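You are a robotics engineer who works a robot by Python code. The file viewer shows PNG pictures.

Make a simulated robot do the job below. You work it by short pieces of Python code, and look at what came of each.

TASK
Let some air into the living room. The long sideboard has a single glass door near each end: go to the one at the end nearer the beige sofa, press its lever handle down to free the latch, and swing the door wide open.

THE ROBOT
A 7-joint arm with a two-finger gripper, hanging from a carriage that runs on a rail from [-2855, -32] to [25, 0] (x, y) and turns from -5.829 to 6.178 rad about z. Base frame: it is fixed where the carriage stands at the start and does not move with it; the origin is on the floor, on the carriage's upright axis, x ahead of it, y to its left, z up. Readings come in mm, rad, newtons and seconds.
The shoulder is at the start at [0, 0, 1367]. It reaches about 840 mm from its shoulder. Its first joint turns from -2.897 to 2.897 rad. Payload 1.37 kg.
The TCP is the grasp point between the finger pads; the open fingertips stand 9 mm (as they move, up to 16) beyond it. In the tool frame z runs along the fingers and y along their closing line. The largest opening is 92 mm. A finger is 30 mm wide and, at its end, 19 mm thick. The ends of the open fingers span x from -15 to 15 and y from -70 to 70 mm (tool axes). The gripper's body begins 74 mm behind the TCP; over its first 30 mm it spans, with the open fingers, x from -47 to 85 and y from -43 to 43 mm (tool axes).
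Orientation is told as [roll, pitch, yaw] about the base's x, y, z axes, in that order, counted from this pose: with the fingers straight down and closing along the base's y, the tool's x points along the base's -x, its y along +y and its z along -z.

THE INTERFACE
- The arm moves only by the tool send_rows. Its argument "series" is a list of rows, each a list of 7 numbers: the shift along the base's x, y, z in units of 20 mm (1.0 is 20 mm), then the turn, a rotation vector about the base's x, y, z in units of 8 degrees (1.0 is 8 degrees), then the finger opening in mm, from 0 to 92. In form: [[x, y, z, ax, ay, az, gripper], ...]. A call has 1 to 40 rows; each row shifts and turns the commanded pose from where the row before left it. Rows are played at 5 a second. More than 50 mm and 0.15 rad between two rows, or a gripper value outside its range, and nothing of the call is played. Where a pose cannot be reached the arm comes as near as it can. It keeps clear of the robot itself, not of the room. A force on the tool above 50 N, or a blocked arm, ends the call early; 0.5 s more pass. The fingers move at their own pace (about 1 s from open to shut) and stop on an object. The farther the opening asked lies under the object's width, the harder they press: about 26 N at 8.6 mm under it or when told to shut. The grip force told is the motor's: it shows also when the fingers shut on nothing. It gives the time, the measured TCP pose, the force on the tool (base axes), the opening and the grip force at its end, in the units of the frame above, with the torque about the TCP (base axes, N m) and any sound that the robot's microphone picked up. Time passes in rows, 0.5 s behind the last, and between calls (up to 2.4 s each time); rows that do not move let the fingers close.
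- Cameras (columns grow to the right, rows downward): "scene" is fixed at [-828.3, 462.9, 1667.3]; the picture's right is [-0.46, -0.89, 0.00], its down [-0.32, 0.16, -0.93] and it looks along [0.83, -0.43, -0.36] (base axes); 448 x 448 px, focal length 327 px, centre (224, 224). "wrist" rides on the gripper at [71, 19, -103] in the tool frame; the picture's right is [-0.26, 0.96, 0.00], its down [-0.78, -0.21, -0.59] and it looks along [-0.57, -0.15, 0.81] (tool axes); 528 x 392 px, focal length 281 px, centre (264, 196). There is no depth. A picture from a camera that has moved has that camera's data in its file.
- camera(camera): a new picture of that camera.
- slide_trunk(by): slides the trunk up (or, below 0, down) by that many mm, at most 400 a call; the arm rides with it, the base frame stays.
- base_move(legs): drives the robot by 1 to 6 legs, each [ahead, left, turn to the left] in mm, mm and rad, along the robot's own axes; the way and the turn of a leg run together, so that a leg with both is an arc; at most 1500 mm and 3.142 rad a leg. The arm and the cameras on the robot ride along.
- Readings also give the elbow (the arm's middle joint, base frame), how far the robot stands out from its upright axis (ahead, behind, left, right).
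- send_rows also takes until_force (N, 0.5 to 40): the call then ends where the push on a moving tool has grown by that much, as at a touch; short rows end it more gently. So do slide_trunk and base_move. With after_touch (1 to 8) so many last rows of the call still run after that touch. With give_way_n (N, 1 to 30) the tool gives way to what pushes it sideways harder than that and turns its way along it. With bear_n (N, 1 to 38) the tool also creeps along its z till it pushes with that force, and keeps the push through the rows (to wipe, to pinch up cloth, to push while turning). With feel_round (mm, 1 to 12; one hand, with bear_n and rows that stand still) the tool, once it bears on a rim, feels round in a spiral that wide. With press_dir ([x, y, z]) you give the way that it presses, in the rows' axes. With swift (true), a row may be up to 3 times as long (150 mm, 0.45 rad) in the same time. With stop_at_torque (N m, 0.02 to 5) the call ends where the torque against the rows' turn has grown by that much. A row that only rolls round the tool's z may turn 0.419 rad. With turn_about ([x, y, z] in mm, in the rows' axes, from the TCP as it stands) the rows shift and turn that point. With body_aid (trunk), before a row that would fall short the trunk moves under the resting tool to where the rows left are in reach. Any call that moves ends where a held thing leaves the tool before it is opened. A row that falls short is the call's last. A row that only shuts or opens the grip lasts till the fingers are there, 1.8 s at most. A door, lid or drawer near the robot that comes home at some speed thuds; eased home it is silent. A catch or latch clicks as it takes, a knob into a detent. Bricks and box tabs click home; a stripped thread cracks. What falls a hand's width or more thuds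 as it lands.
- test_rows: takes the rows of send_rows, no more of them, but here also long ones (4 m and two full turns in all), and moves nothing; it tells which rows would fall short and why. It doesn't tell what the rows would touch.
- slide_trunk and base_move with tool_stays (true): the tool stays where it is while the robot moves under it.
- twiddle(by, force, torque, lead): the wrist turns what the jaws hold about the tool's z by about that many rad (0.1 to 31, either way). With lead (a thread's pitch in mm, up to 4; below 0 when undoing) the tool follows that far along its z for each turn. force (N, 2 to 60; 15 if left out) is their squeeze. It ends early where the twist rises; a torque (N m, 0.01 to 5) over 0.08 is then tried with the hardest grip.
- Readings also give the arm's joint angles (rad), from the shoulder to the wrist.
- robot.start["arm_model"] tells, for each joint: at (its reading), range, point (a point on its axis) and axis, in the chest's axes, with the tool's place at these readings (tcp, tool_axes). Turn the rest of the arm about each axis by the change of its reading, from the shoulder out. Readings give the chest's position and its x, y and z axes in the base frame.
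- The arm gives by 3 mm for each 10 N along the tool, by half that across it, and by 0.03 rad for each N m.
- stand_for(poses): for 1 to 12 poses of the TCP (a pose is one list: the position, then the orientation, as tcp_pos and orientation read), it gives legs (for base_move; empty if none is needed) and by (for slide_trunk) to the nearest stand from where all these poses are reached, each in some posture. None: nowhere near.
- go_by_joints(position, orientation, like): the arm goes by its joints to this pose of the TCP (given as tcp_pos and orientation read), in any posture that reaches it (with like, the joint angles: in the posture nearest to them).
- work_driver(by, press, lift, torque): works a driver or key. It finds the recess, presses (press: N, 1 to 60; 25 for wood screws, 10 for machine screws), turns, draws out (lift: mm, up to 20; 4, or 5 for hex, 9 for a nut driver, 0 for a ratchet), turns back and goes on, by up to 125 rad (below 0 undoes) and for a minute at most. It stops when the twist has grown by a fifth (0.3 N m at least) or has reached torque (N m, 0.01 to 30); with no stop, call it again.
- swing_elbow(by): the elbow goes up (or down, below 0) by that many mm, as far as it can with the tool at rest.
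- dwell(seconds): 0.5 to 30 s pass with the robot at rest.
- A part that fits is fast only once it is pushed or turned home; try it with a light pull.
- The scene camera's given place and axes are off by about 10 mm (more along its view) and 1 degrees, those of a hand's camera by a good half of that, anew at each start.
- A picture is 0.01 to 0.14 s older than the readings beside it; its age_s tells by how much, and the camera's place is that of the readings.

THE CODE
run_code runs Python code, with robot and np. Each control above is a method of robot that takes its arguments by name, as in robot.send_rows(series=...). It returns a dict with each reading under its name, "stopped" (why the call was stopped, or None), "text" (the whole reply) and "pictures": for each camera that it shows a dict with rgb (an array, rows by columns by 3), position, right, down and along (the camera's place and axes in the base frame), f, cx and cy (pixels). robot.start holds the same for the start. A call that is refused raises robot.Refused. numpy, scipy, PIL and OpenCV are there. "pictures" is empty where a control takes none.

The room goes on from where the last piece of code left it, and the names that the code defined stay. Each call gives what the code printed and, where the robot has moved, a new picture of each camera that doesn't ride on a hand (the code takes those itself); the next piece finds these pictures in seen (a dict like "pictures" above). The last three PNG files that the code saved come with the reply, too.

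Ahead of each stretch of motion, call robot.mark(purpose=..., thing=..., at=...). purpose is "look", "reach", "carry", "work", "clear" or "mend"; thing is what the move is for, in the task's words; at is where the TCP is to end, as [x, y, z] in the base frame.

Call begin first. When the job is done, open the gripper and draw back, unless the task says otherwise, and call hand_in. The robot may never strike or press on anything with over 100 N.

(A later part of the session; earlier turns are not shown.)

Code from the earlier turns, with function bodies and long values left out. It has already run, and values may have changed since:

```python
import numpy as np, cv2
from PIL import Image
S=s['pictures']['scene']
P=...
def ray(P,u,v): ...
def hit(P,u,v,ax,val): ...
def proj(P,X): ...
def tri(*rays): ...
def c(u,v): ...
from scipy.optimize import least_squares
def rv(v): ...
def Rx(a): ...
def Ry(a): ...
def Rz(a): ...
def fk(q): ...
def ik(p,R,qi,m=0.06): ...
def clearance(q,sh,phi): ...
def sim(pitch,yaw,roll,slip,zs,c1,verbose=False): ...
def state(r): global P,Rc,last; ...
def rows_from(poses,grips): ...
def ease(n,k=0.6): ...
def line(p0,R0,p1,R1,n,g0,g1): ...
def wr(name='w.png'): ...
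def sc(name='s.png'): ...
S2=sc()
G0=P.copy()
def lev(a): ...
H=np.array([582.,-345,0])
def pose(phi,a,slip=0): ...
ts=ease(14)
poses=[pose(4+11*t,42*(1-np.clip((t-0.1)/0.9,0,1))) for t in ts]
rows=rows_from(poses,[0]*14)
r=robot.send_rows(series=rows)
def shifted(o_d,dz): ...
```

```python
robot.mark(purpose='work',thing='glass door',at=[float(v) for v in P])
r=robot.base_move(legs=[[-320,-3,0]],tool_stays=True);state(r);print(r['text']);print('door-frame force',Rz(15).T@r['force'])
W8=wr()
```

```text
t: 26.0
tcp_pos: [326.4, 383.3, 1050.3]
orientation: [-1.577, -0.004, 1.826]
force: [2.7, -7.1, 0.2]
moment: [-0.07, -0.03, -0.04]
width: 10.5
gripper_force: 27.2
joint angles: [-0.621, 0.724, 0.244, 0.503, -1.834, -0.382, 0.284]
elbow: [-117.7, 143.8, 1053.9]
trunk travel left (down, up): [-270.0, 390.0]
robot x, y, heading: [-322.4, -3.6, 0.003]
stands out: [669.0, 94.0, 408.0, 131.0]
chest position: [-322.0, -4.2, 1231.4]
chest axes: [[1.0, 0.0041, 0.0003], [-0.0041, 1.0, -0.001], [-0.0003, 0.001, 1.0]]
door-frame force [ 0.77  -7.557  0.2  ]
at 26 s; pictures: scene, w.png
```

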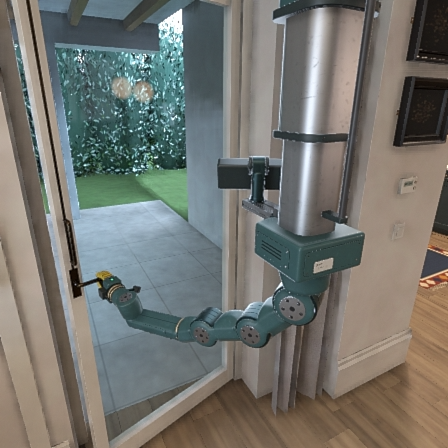

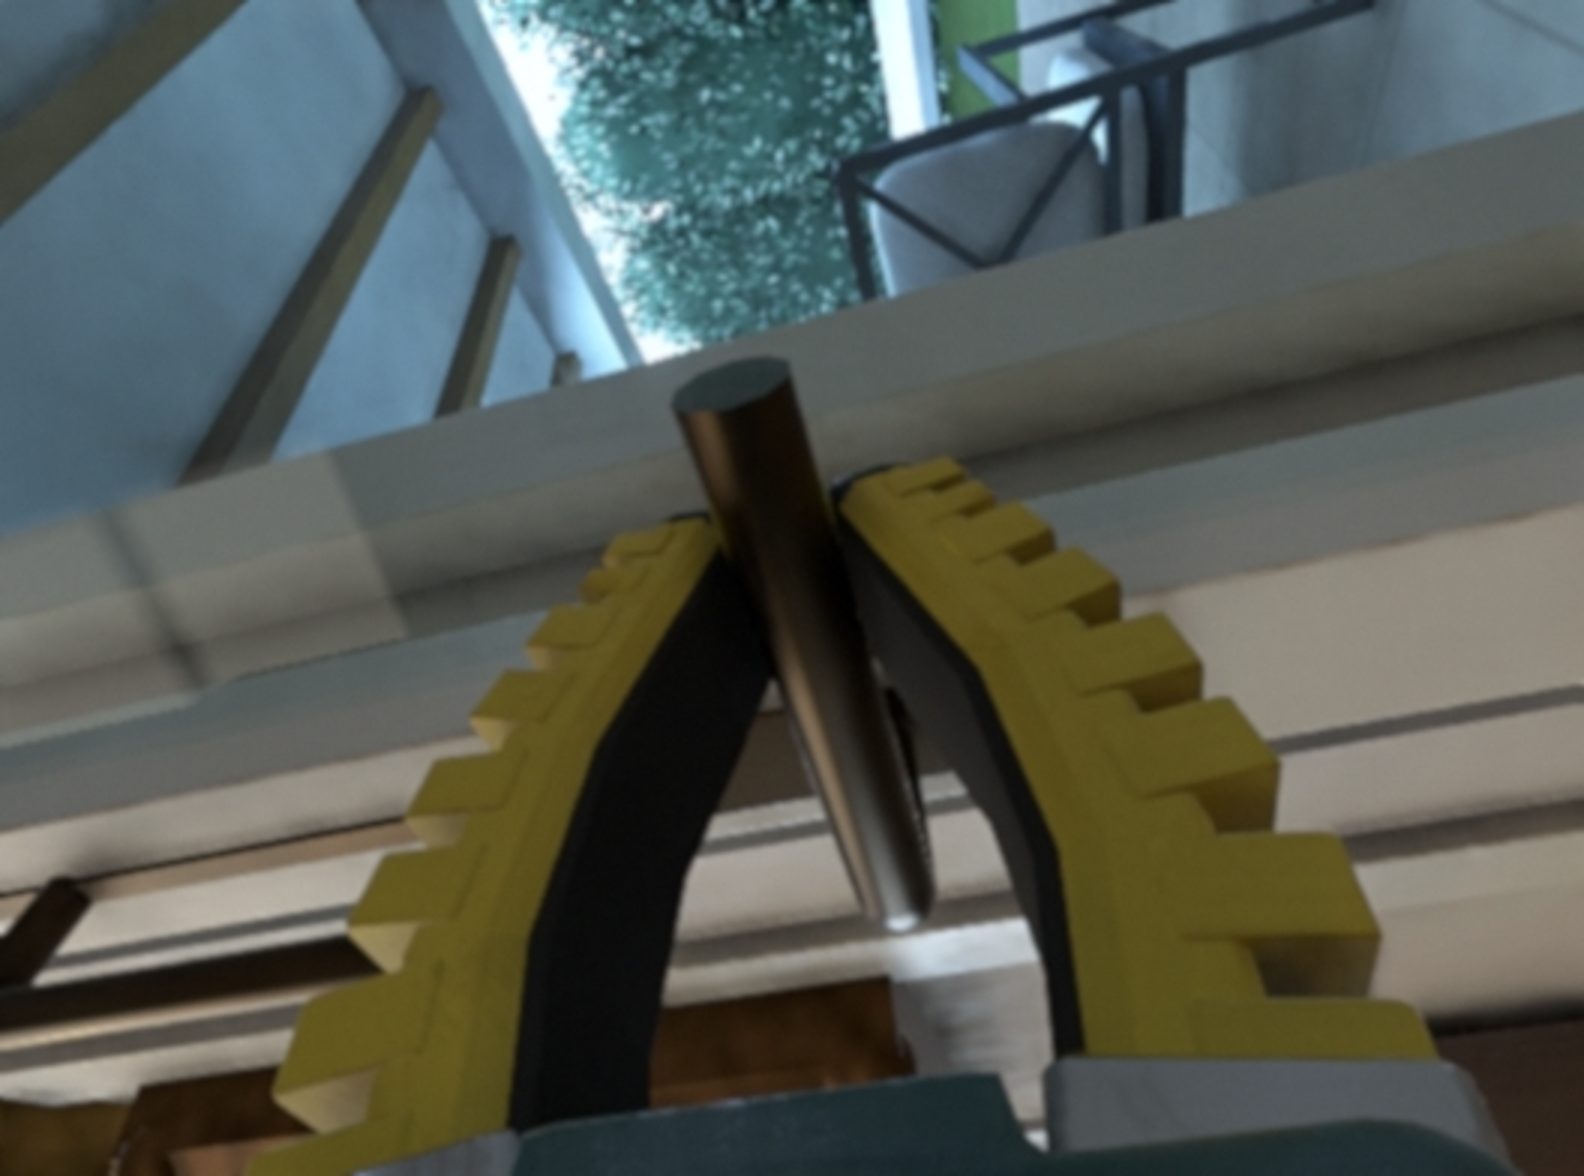

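```python
H=np.array([587.,-345,0])
def phi_now():
    a=P-H;b=G0-H;return np.degrees(np.arctan2(a[1],a[0])-np.arctan2(b[1],b[0]))%360
def arc(dphi,n,dr=0,slip=0,g=0):
    u=(P-H)*[1,1,0];u/=np.linalg.norm(u)
    poses=[(H+Rz(dphi*t)@(P-H+u*dr*t),Rz((dphi-slip)*t)@Rc) for t in ease(n,0.7)]
    return rows_from(poses,[g]*n),poses[-1][0]
def rep(r):
    state(r);print(r['text']);f=Rz(phi_now()+4.6).T@r['force'];print('phi',phi_now(),'tangent/radial force',f);return f
robot.mark(purpose='work',thing='glass door',at=[float(v) for v in arc(29,5)[1]])
rows,end=arc(14,10,dr=-1.2)
print(robot.test_rows(series=arc(29,20)[0])['text'])
r=robot.send_rows(series=rows);f=rep(r)
if not r['stopped'] and abs(f[1])<15 and r['width']>7:
    rows,end=arc(15,10,dr=f[1]*0.4)
    r=robot.send_rows(series=rows);f=rep(r)
W9=wr()
```

```text
every row is in reach
t: 28.4
tcp_pos: [156.5, 297.5, 1050.6]
orientation: [-1.574, -0.004, 2.073]
force: [-1.4, -1.8, -2.5]
moment: [0.02, -0.06, 0.04]
width: 12.0
gripper_force: 26.3
joint angles: [-0.665, -0.524, 1.29, 0.88, -1.164, -0.183, -0.408]
elbow: [-279.4, 33.0, 1007.3]
joints allow a turn about the tool's z of: [4.014, -4.189]
trunk travel left (down, up): [-270.0, 390.0]
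robot x, y, heading: [-322.4, -3.5, 0.003]
stands out: [502.0, 146.0, 321.0, 131.0]
chest position: [-321.8, -3.0, 1230.5]
chest axes: [[1.0, 0.0042, -0.0005], [-0.0042, 1.0, -0.0002], [0.0005, 0.0002, 1.0]]
phi 29.12778051947606 tangent/radial force [-2.164 -0.72  -2.5  ]
t: 30.9
tcp_pos: [6.4, 165.3, 1049.5]
orientation: [-1.58, -0.001, 2.331]
force: [5.4, 3.6, -3.3]
moment: [0.08, -0.08, 0.01]
width: 6.5
gripper_force: 18.6
joint angles: [-0.072, -1.175, 1.08, 1.712, -1.616, 0.684, 0.066]
elbow: [-449.9, -13.4, 1008.0]
joints allow a turn about the tool's z of: [2.793, -3.316]
trunk travel left (down, up): [-270.0, 390.0]
robot x, y, heading: [-322.4, -3.5, 0.003]
stands out: [349.0, 210.0, 188.0, 130.0]
chest position: [-322.1, -2.9, 1227.8]
chest axes: [[1.0, 0.0042, 0.0003], [-0.0042, 1.0, 0.0001], [-0.0003, -0.0001, 1.0]]
phi 43.991324552754165 tangent/radial force [ 6.272 -1.669 -3.3  ]
at 31 s; pictures: scene, w.png
```

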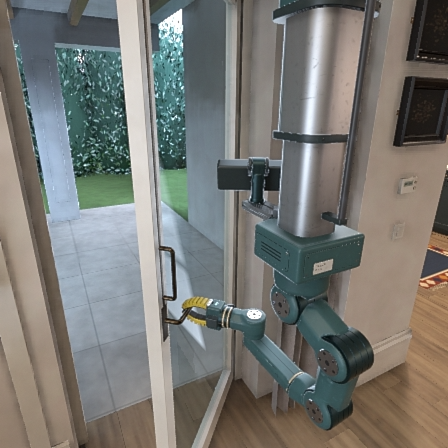

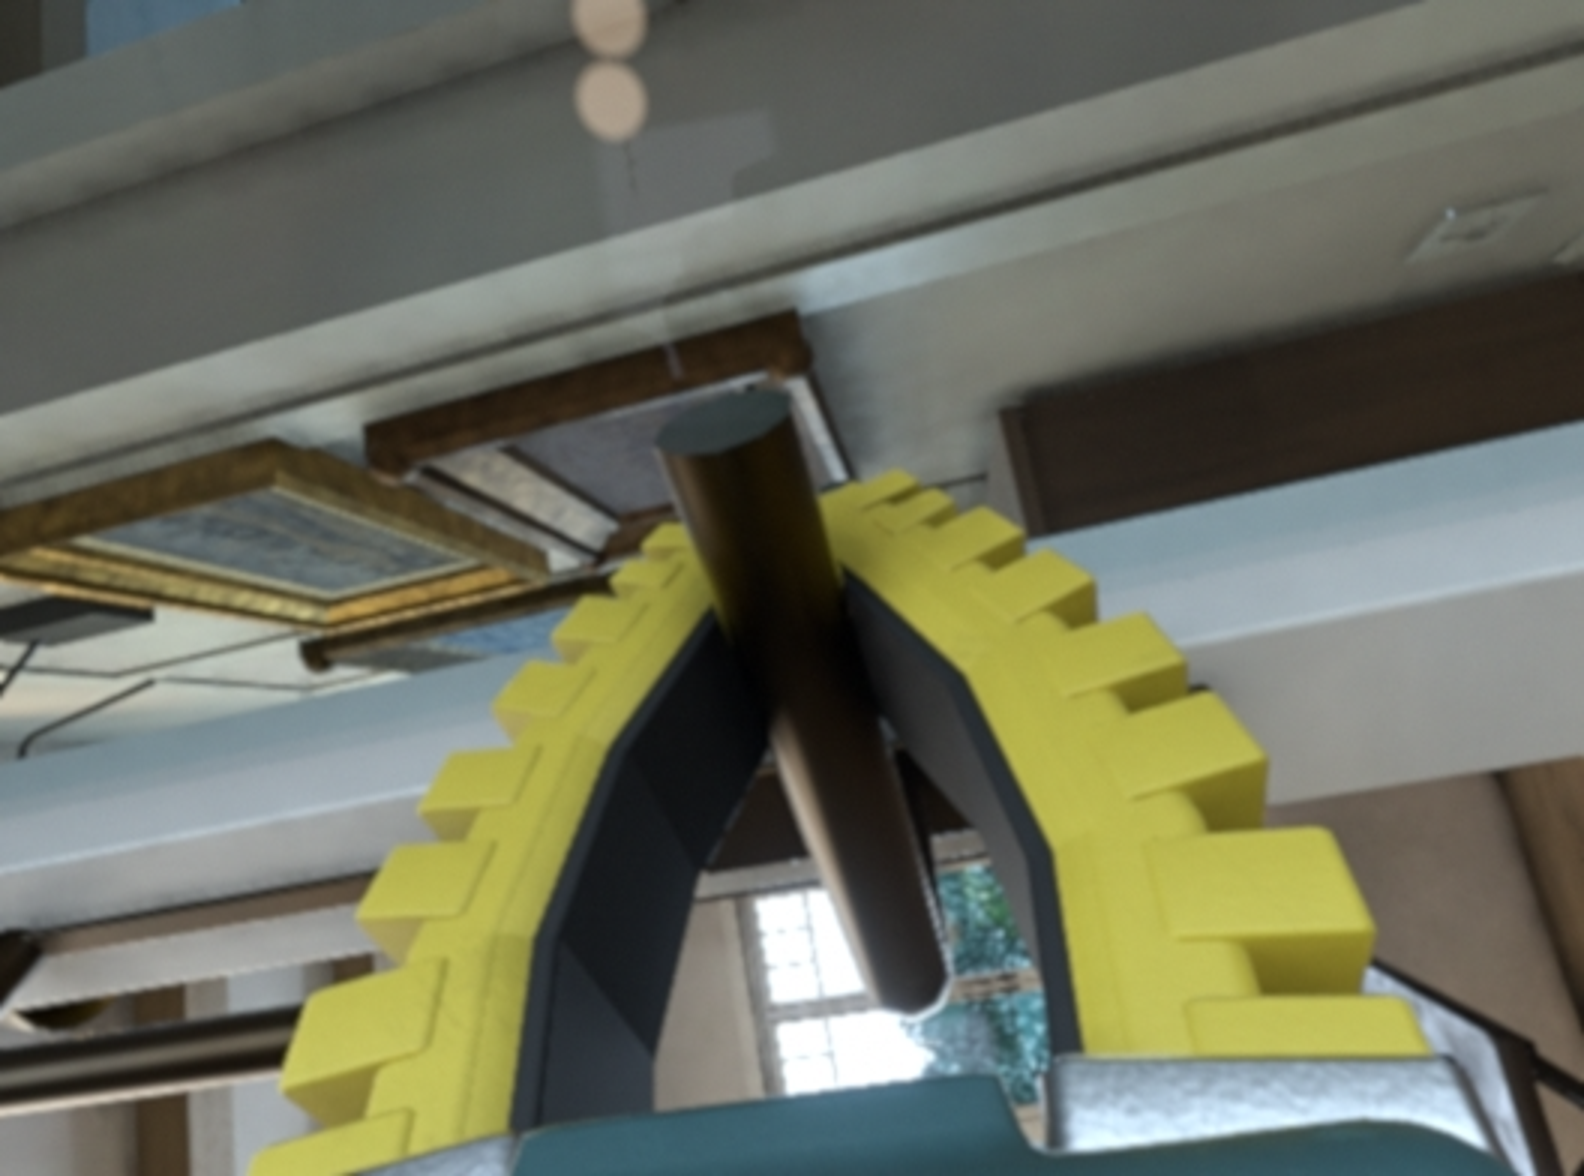

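```python
def intool(Wp,u,v):
    return Rc.T@(hit(Wp,u/3,v/3,2,1050)-P)
def barfit(Wp,tip,root):
    # lever of known length, in the level plane; unknown: tip x,y and heading
    def f(x):
        a=np.array([x[0],x[1],1050]);b=a+Rz(x[2])@[0,110,0]
        return np.r_[proj(Wp,a)*3-tip,proj(Wp,b)*3-root,(x[2]-phi_now()-1)*5]
    s=least_squares(f,[P[0],P[1]-20,phi_now()]);a=np.array([s.x[0],s.x[1],1050]);b=a+Rz(s.x[2])@[0,110,0]
    print('tip',Rc.T@(a-P),'root',Rc.T@(b-P),'heading',s.x[2],s.fun)
barfit(W9,(724,422),(905,975))
robot.mark(purpose='work',thing='glass door',at=[float(v) for v in P])
r=robot.base_move(legs=[[-340,-3,0]],tool_stays=True);f=rep(r)
W10=wr();S10=sc()
```

```text
tip [ 31.524  -0.658 -13.761] root [-78.316  -0.603 -19.692] heading 46.64676035385901 [-7.443  4.584 -3.94  -3.9    8.277]
t: 32.5
tcp_pos: [5.1, 164.9, 1050.4]
orientation: [-1.573, 0.0, 2.328]
force: [0.4, -0.3, 0.0]
moment: [-0.04, 0.03, 0.0]
width: 0.1
gripper_force: 17.3
joint angles: [-0.066, -1.18, 1.082, 1.719, -1.627, 0.689, 0.075]
elbow: [-448.0, -11.6, 1009.0]
trunk travel left (down, up): [-267.0, 393.0]
robot x, y, heading: [-322.4, -3.5, 0.003]
stands out: [348.0, 210.0, 188.0, 130.0]
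chest position: [-322.5, -2.9, 1227.8]
chest axes: [[1.0, 0.0042, 0.0], [-0.0042, 1.0, 0.0], [0.0, 0.0, 1.0]]
stopped in leg 1: the held thing left the tool; the commanded pose is now the measured one
phi 44.07712927441639 tangent/radial force [ 0.039 -0.498  0.   ]
at 33 s; pictures: scene, w.png, s.png
```

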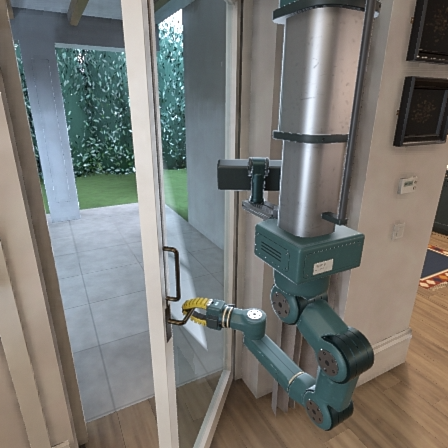

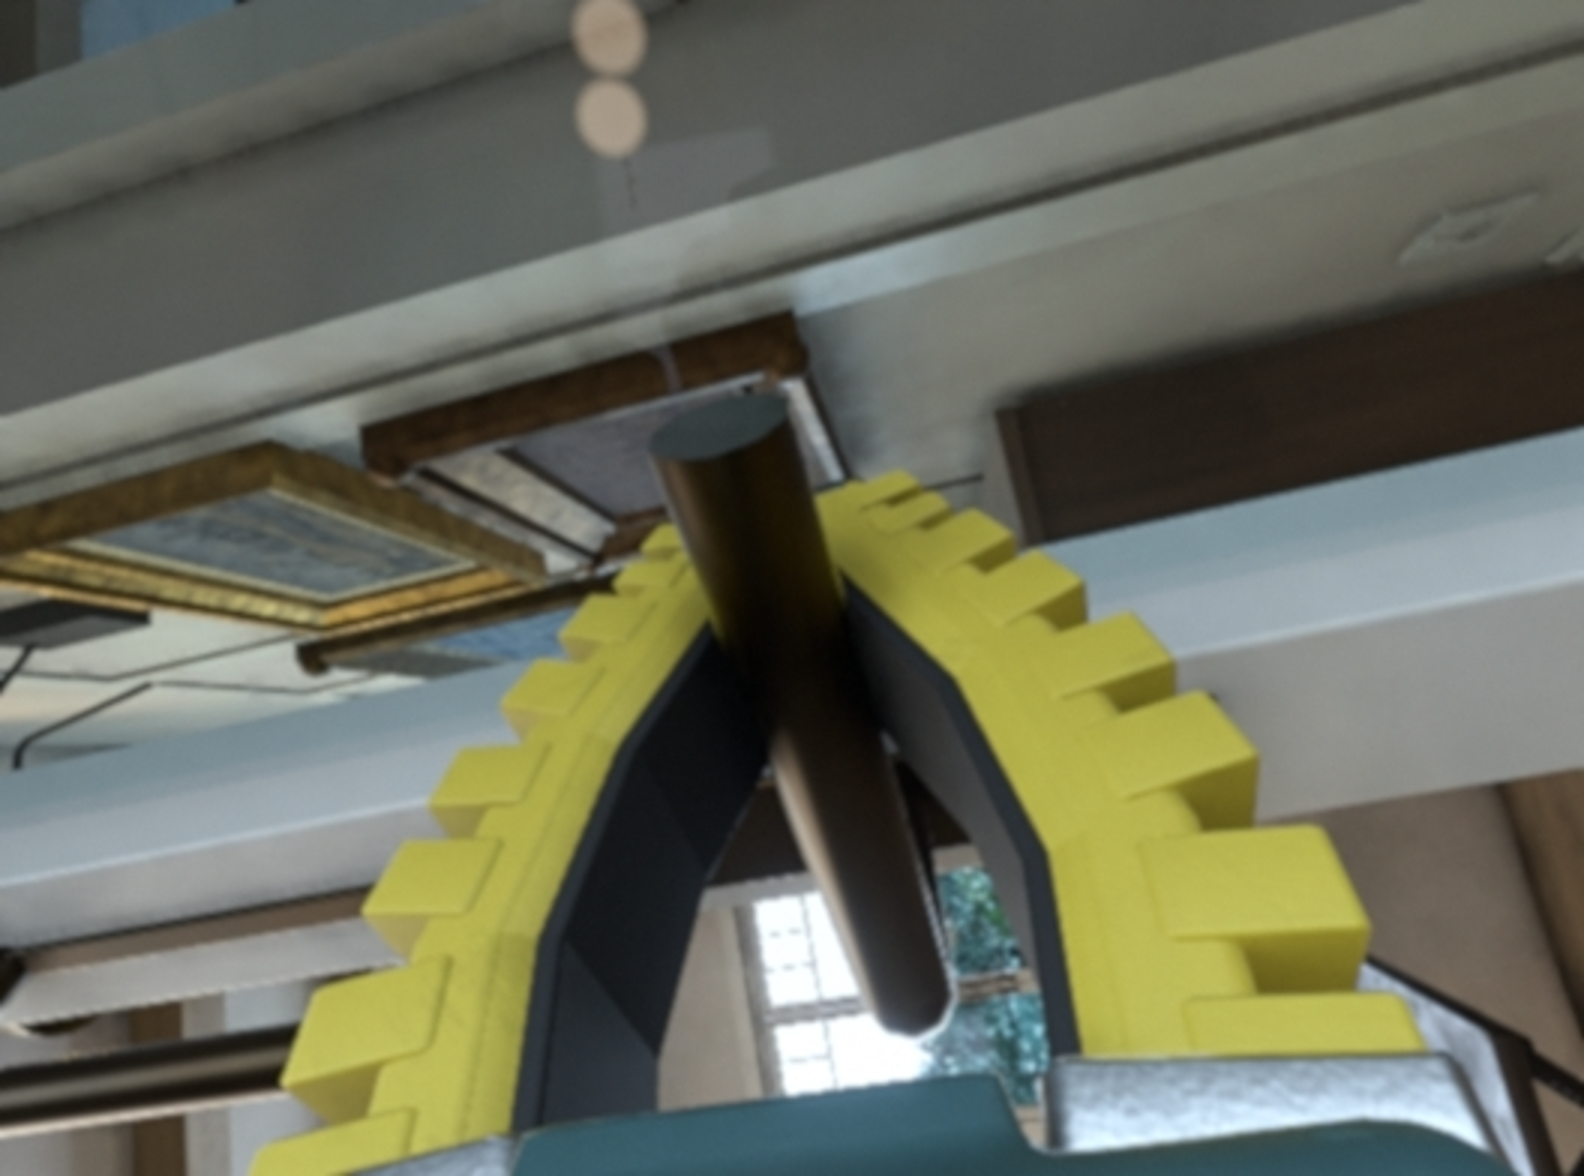

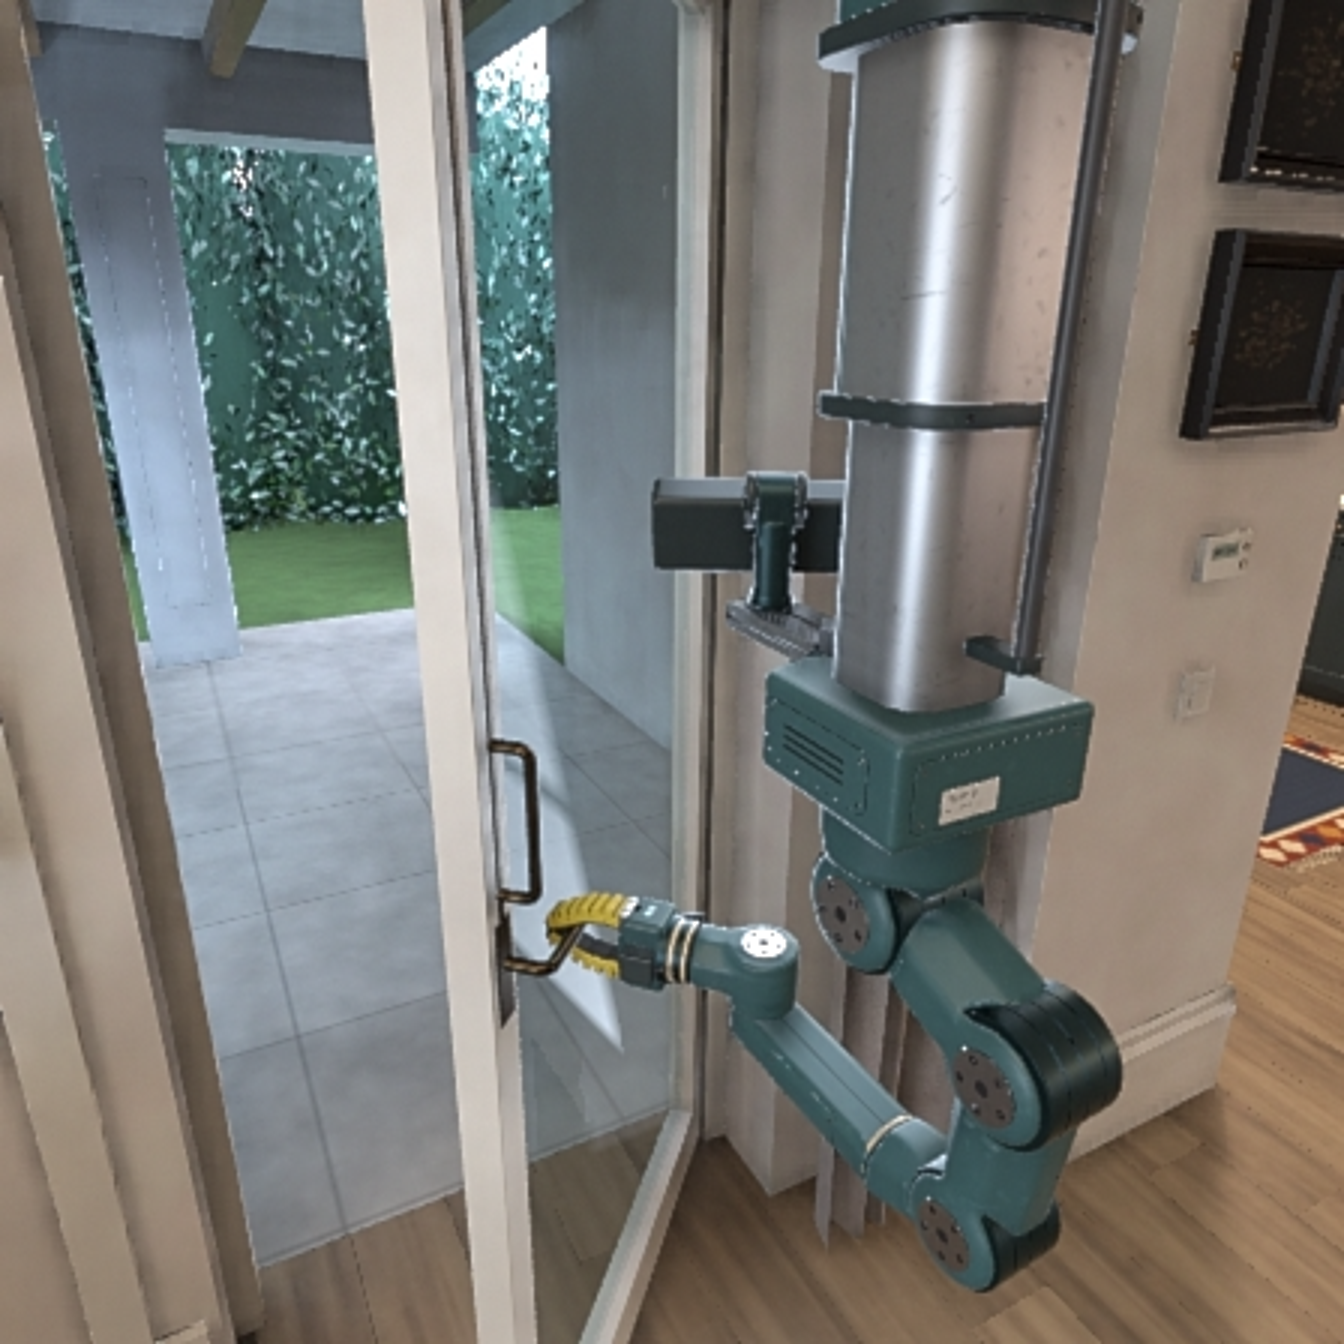

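```python
robot.mark(purpose='work',thing='glass door',at=[float(v) for v in P])
r=robot.base_move(legs=[[-345,-3,0]],tool_stays=True);f=rep(r)
W11=wr();S11=sc()
```

```text
t: 39.9
tcp_pos: [-1.6, 168.6, 1050.2]
orientation: [-1.574, -0.001, 2.334]
force: [-1.0, 0.2, -0.8]
moment: [-0.04, 0.03, 0.01]
width: 0.1
gripper_force: 16.8
joint angles: [-0.044, 0.417, 0.663, 0.428, -1.492, 0.716, -0.101]
elbow: [-455.3, 3.7, 1044.4]
trunk travel left (down, up): [-267.0, 393.0]
robot x, y, heading: [-675.7, -9.2, 0.011]
stands out: [693.0, 94.0, 191.0, 130.0]
chest position: [-670.5, -6.6, 1227.6]
chest axes: [[1.0, 0.0073, -0.0002], [-0.0073, 1.0, 0.0], [0.0002, 0.0, 1.0]]
phi 44.19688892544296 tangent/radial force [-0.508  0.884 -0.8  ]
at 40 s; pictures: scene, w.png, s.png
```

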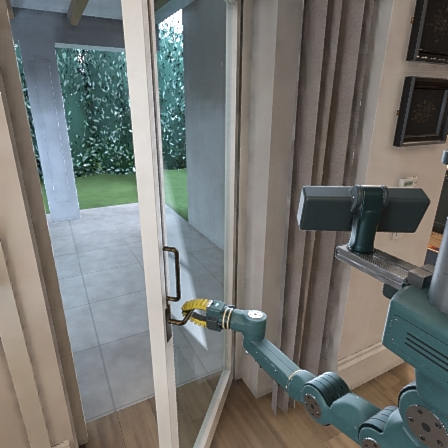

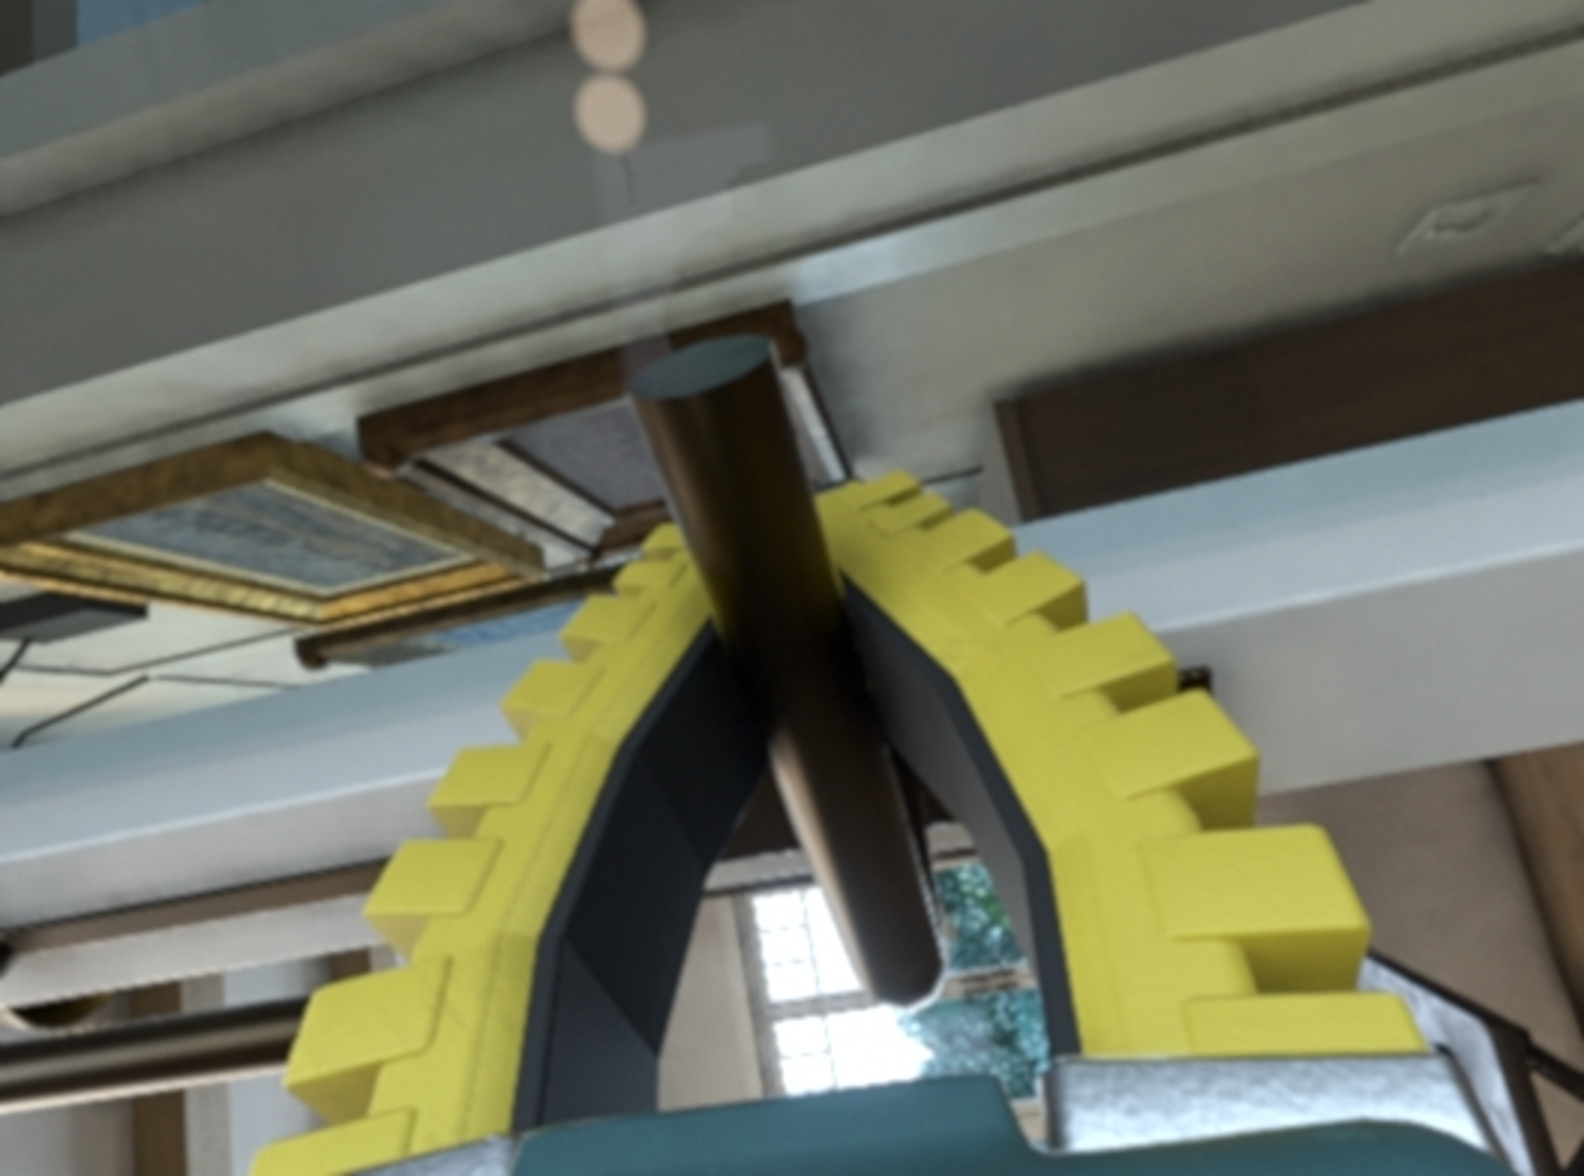

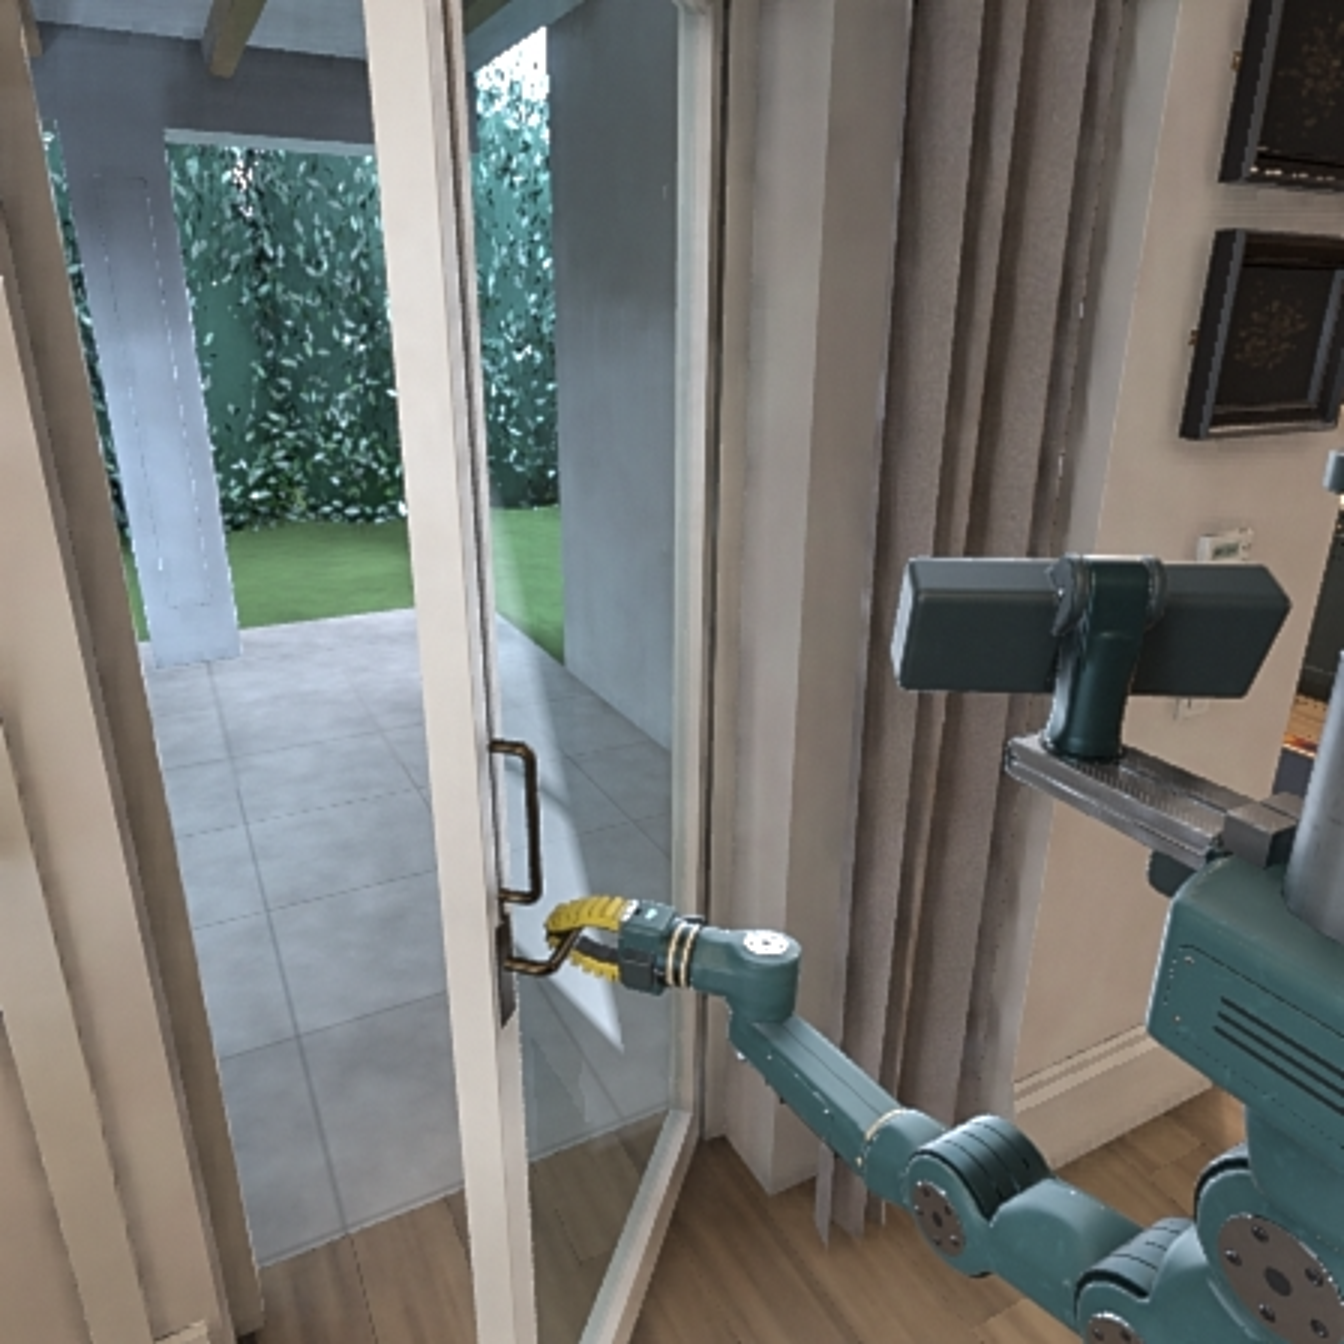

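```python
barfit(W11,(701,367),(900,967))
off=np.array([15,0,-19.])
Pv=P+Rc@off;v=(Pv-H)[:2];r0=np.linalg.norm(v)
ph0=np.degrees(np.arctan2(v[1],v[0])-np.arcsin(68/r0))-90;s0=np.sqrt(r0**2-68**2)
print(ph0,s0,'tip at',391+345,'root at',503+345)
poses=[]
for t in ease(40,1.0):
    R=Rz(-0.5*t)@Rc;ph=ph0+(85-ph0)*t
    pv=H+Rz(ph)@np.array([-68,s0+(788-s0)*t,Pv[2]])
    poses.append((pv-R@off,R))
rows=rows_from(poses,[0]*40)
print(poses[0][0],poses[-1][0],robot.test_rows(series=rows)['text'])
q=np.array(last['joint angles']);sh=np.array(last['chest position'])
for i in range(0,41,5):
    q,e=ik(poses[i][0]-sh,poses[i][1],q);ph=ph0+(85-ph0)*ease(40,1.0)[i];print(round(ph),q,round(e),round(clearance(q,sh,ph)))
```

```text
tip [ 42.889   0.094 -19.613] root [-67.029   0.191 -23.863] heading 45.942099844284314 [-3.609  1.801  0.886 -1.901  3.726]
45.32663212093897 765.1986022584556 tip at 736 root at 848
[  -1.6  168.6 1050.2] [-200.358 -320.12  1050.2  ] every row is in reach
45 [-0.043  0.46   0.499  0.602 -1.555  0.72  -0.018] 0 201
47 [-0.004  0.391  0.502  0.716 -1.607  0.76   0.054] 0 201
52 [ 0.106  0.212  0.606  0.857 -1.655  0.872  0.135] 0 199
58 [ 0.286  0.059  0.688  0.973 -1.653  1.052  0.171] 0 194
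65 [ 0.514  0.027  0.708  0.99  -1.615  1.276  0.162] 0 187
72 [ 0.728  0.157  0.644  0.886 -1.578  1.485  0.118] 0 178
79 [ 0.878  0.421  0.453  0.738 -1.565  1.634  0.043] 0 168
83 [ 0.962  0.728  0.176  0.604 -1.577  1.717 -0.062] 0 161
85 [ 0.99   0.892  0.03   0.514 -1.591  1.743 -0.135] 0 158
at 40 s; pictures: scene
```

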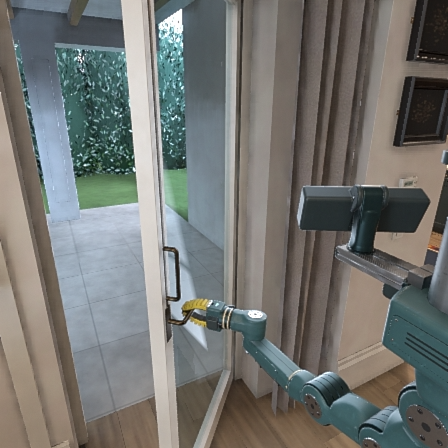

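```python
robot.mark(purpose='work',thing='glass door',at=[float(v) for v in poses[-1][0]])
r=robot.send_rows(series=rows);f=rep(r)
W12=wr();S12=sc()
```

```text
t: 48.1
tcp_pos: [-200.5, -319.6, 1050.2]
orientation: [-1.575, 0.0, 2.325]
force: [-0.3, -0.3, -0.1]
moment: [0.0, 0.01, -0.01]
width: 0.1
gripper_force: 17.3
joint angles: [0.997, 0.803, 0.365, 0.173, -1.606, 1.742, -0.232]
elbow: [-525.3, -232.9, 1088.6]
joints allow a turn about the tool's z of: [3.142, -2.793]
trunk travel left (down, up): [-267.0, 393.0]
robot x, y, heading: [-675.6, -9.2, 0.011]
stands out: [490.0, 94.0, 95.0, 522.0]
chest position: [-670.3, -6.5, 1227.6]
chest axes: [[1.0, 0.0073, 0.0], [-0.0073, 1.0, 0.0001], [0.0, -0.0001, 1.0]]
phi 83.45678082839093 tangent/radial force [-0.31  0.29 -0.1 ]
at 48 s; pictures: scene, w.png, s.png
```

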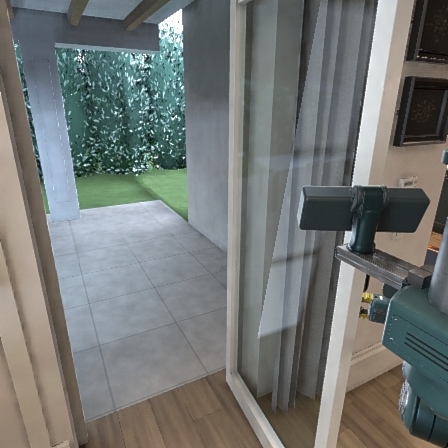

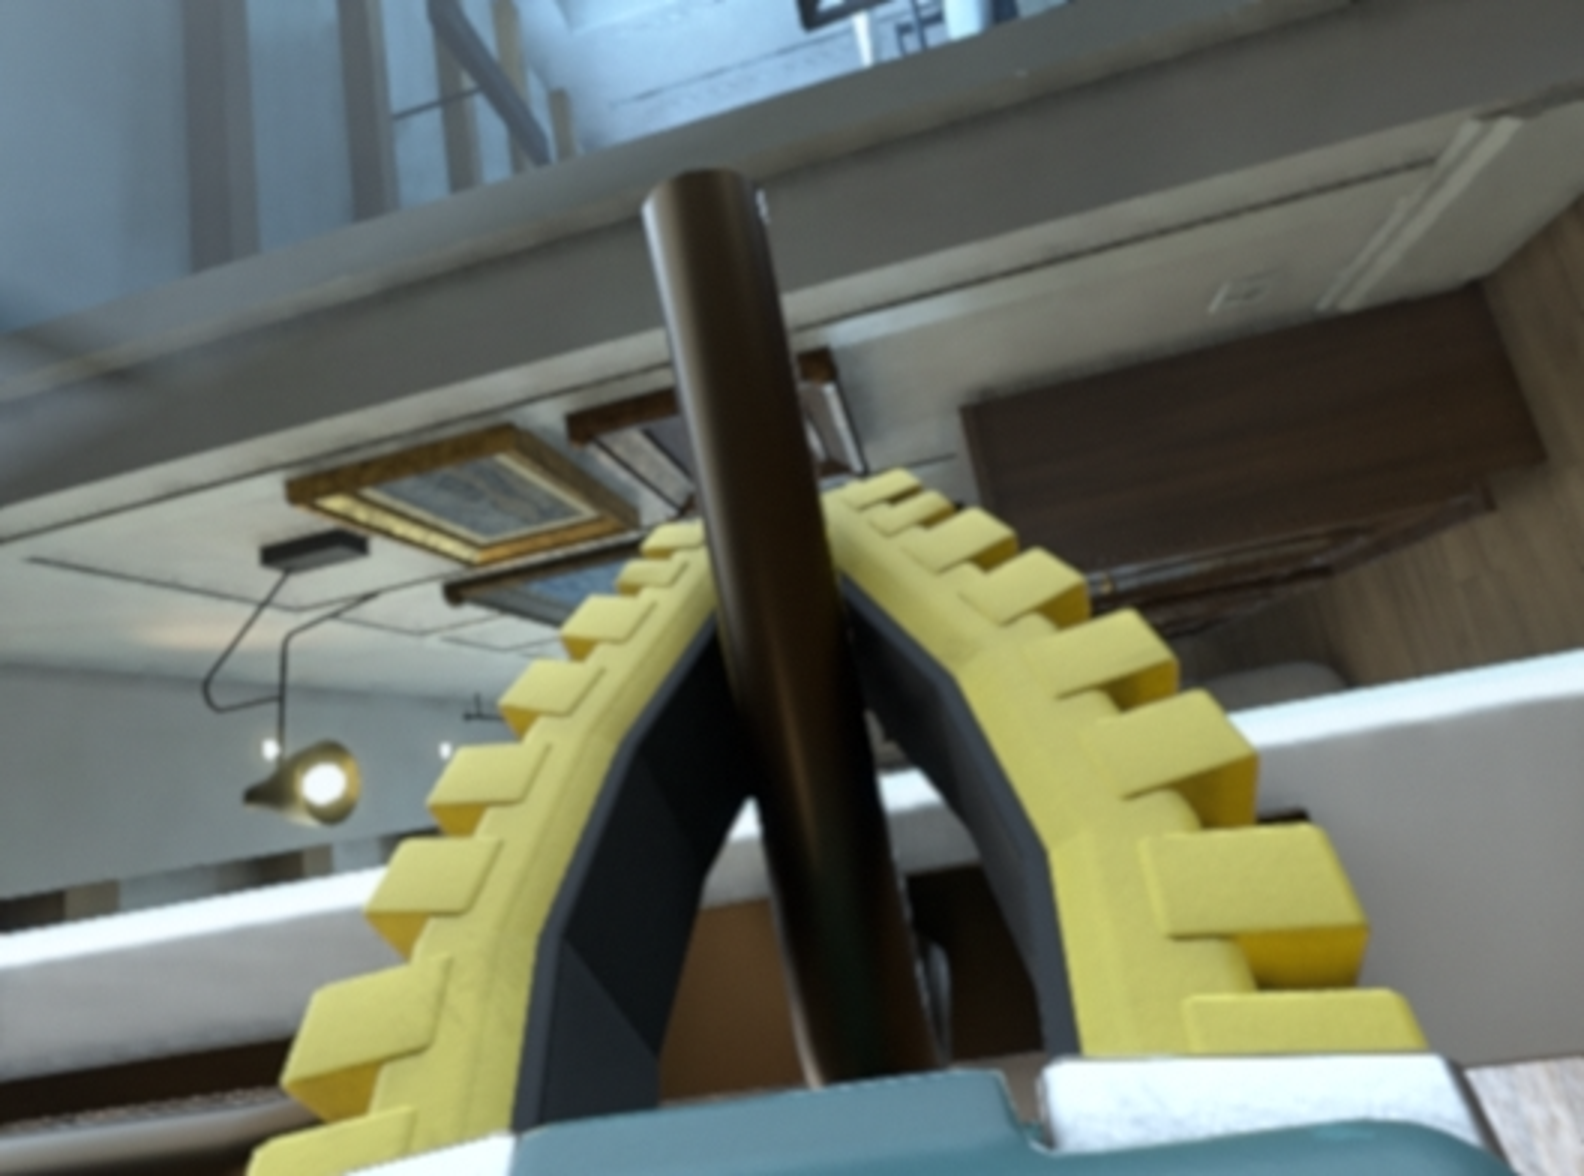

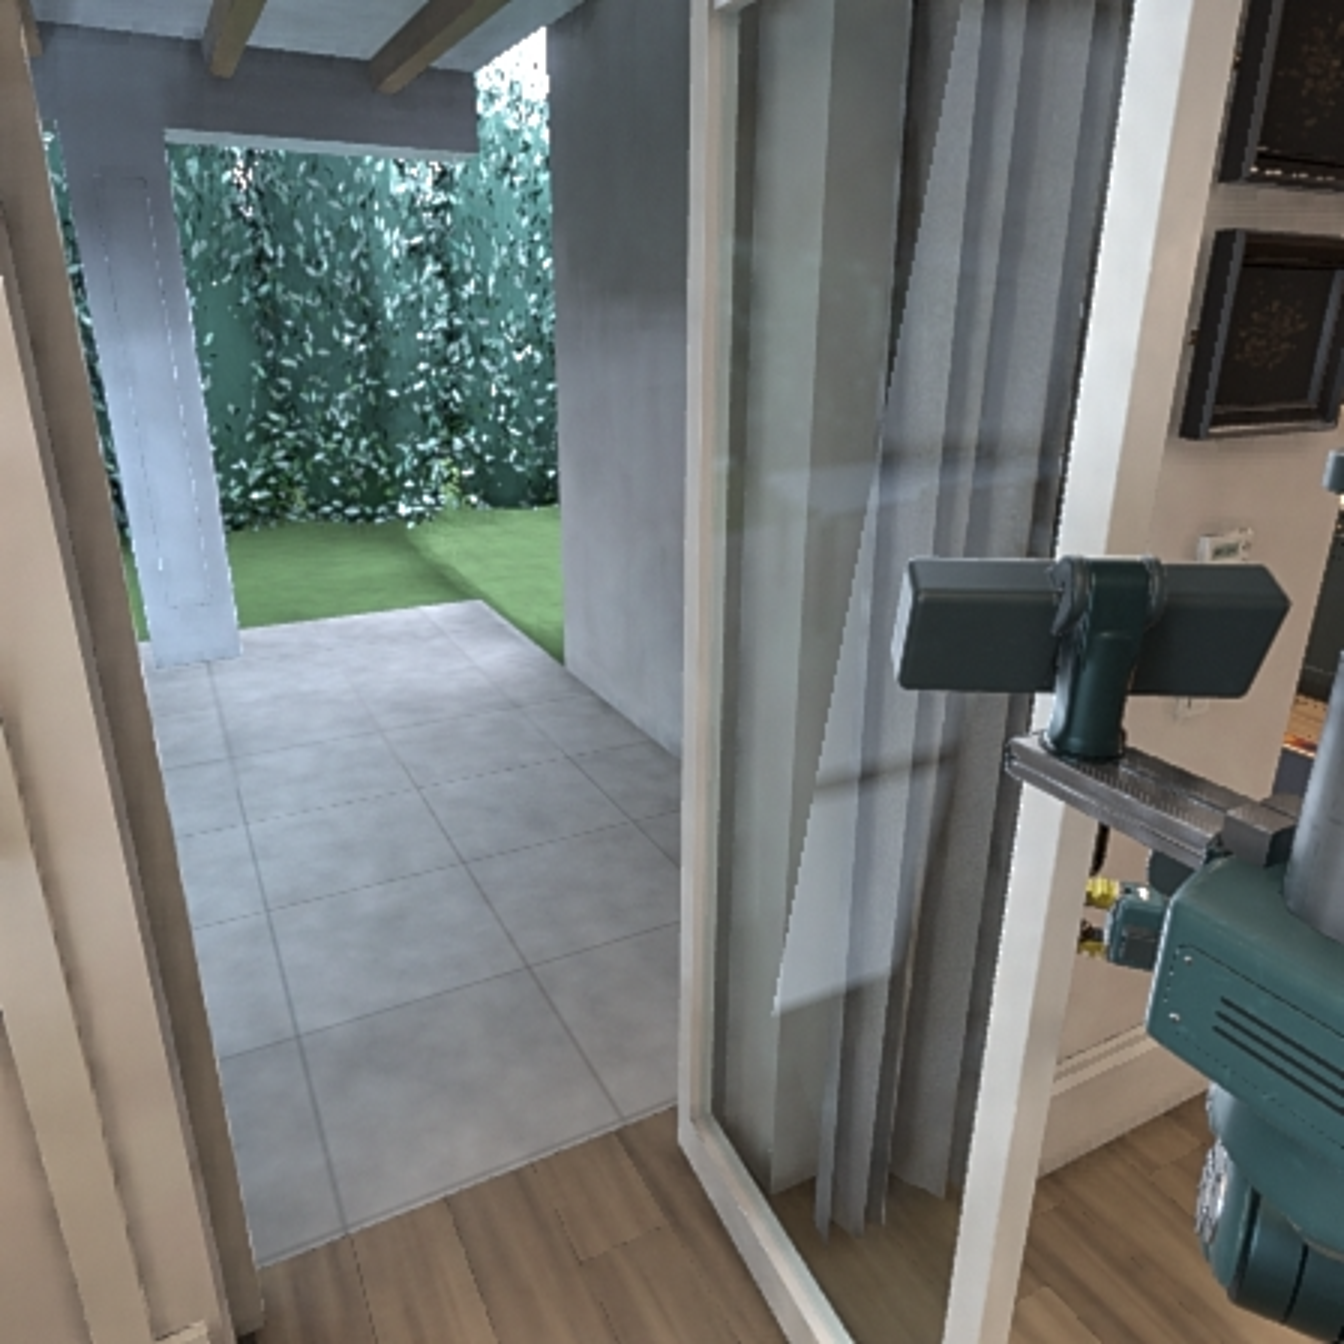

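```python
A=P.copy();B=P+np.array([-85,-68,0]);C=P+np.array([-175,-72,0])
poses=[((1-t)**2*A+2*t*(1-t)*B+t*t*C,Rc) for t in ease(12,0.8)]
rows=[[0,0,0,0,0,0,50]]+rows_from(poses,[50]*7+[58,66,74,80,80])
t=robot.test_rows(series=rows)['text'];print(t)
if t.startswith('every row'):
    robot.mark(purpose='clear',thing='lever handle of the glass door',at=[float(v) for v in C])
    r=robot.send_rows(series=rows);state(r);print(r['text'])
    W13=wr();S13=sc()
```

```text
would fall short: row 11, 12 (row 11: joint 4, 6 at its end (1 is at the shoulder); short by 17.0 mm and 0.017 rad; the last pose is in reach with the trunk moved by -100.0 mm; with body_aid the robot looks for a place from which the rows are in reach)
at 48 s; pictures: scene
```

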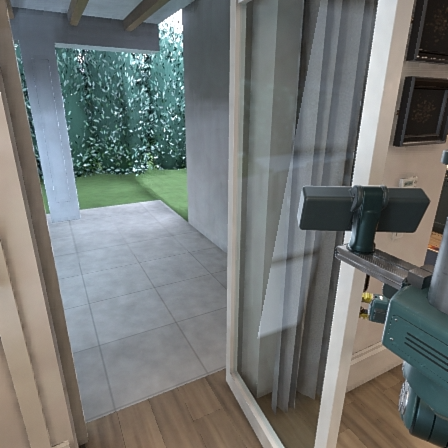

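```python
poses=[((1-t)**2*A+2*t*(1-t)*B+t*t*C,Rz(-20*t**1.5)@Rc) for t in ease(12,0.8)]
rows=[[0,0,0,0,0,0,50]]+rows_from(poses,[50]*7+[58,66,74,80,80])
t=robot.test_rows(series=rows)['text'];print(t)
if t.startswith('every row'):
    robot.mark(purpose='clear',thing='lever handle of the glass door',at=[float(v) for v in C])
    r=robot.send_rows(series=rows);state(r);print(r['text'])
    W13=wr();S13=sc()
```

```text
every row is in reach
t: 51.6
tcp_pos: [-374.4, -392.3, 1050.0]
orientation: [-1.571, 0.001, 1.975]
force: [0.2, 0.8, 0.0]
moment: [0.0, 0.01, 0.0]
width: 80.5
gripper_force: 1.2
joint angles: [1.386, 0.26, 0.75, 0.564, -1.569, 1.782, 0.002]
elbow: [-634.0, -195.1, 1026.6]
joints allow a turn about the tool's z of: [3.142, -3.142]
trunk travel left (down, up): [-267.0, 393.0]
robot x, y, heading: [-675.6, -9.2, 0.011]
stands out: [316.0, 94.0, 95.0, 526.0]
chest position: [-670.2, -6.7, 1227.6]
chest axes: [[1.0, 0.0073, 0.0], [-0.0073, 1.0, -0.0001], [0.0, 0.0001, 1.0]]
at 52 s; pictures: scene, w.png, s.png
```

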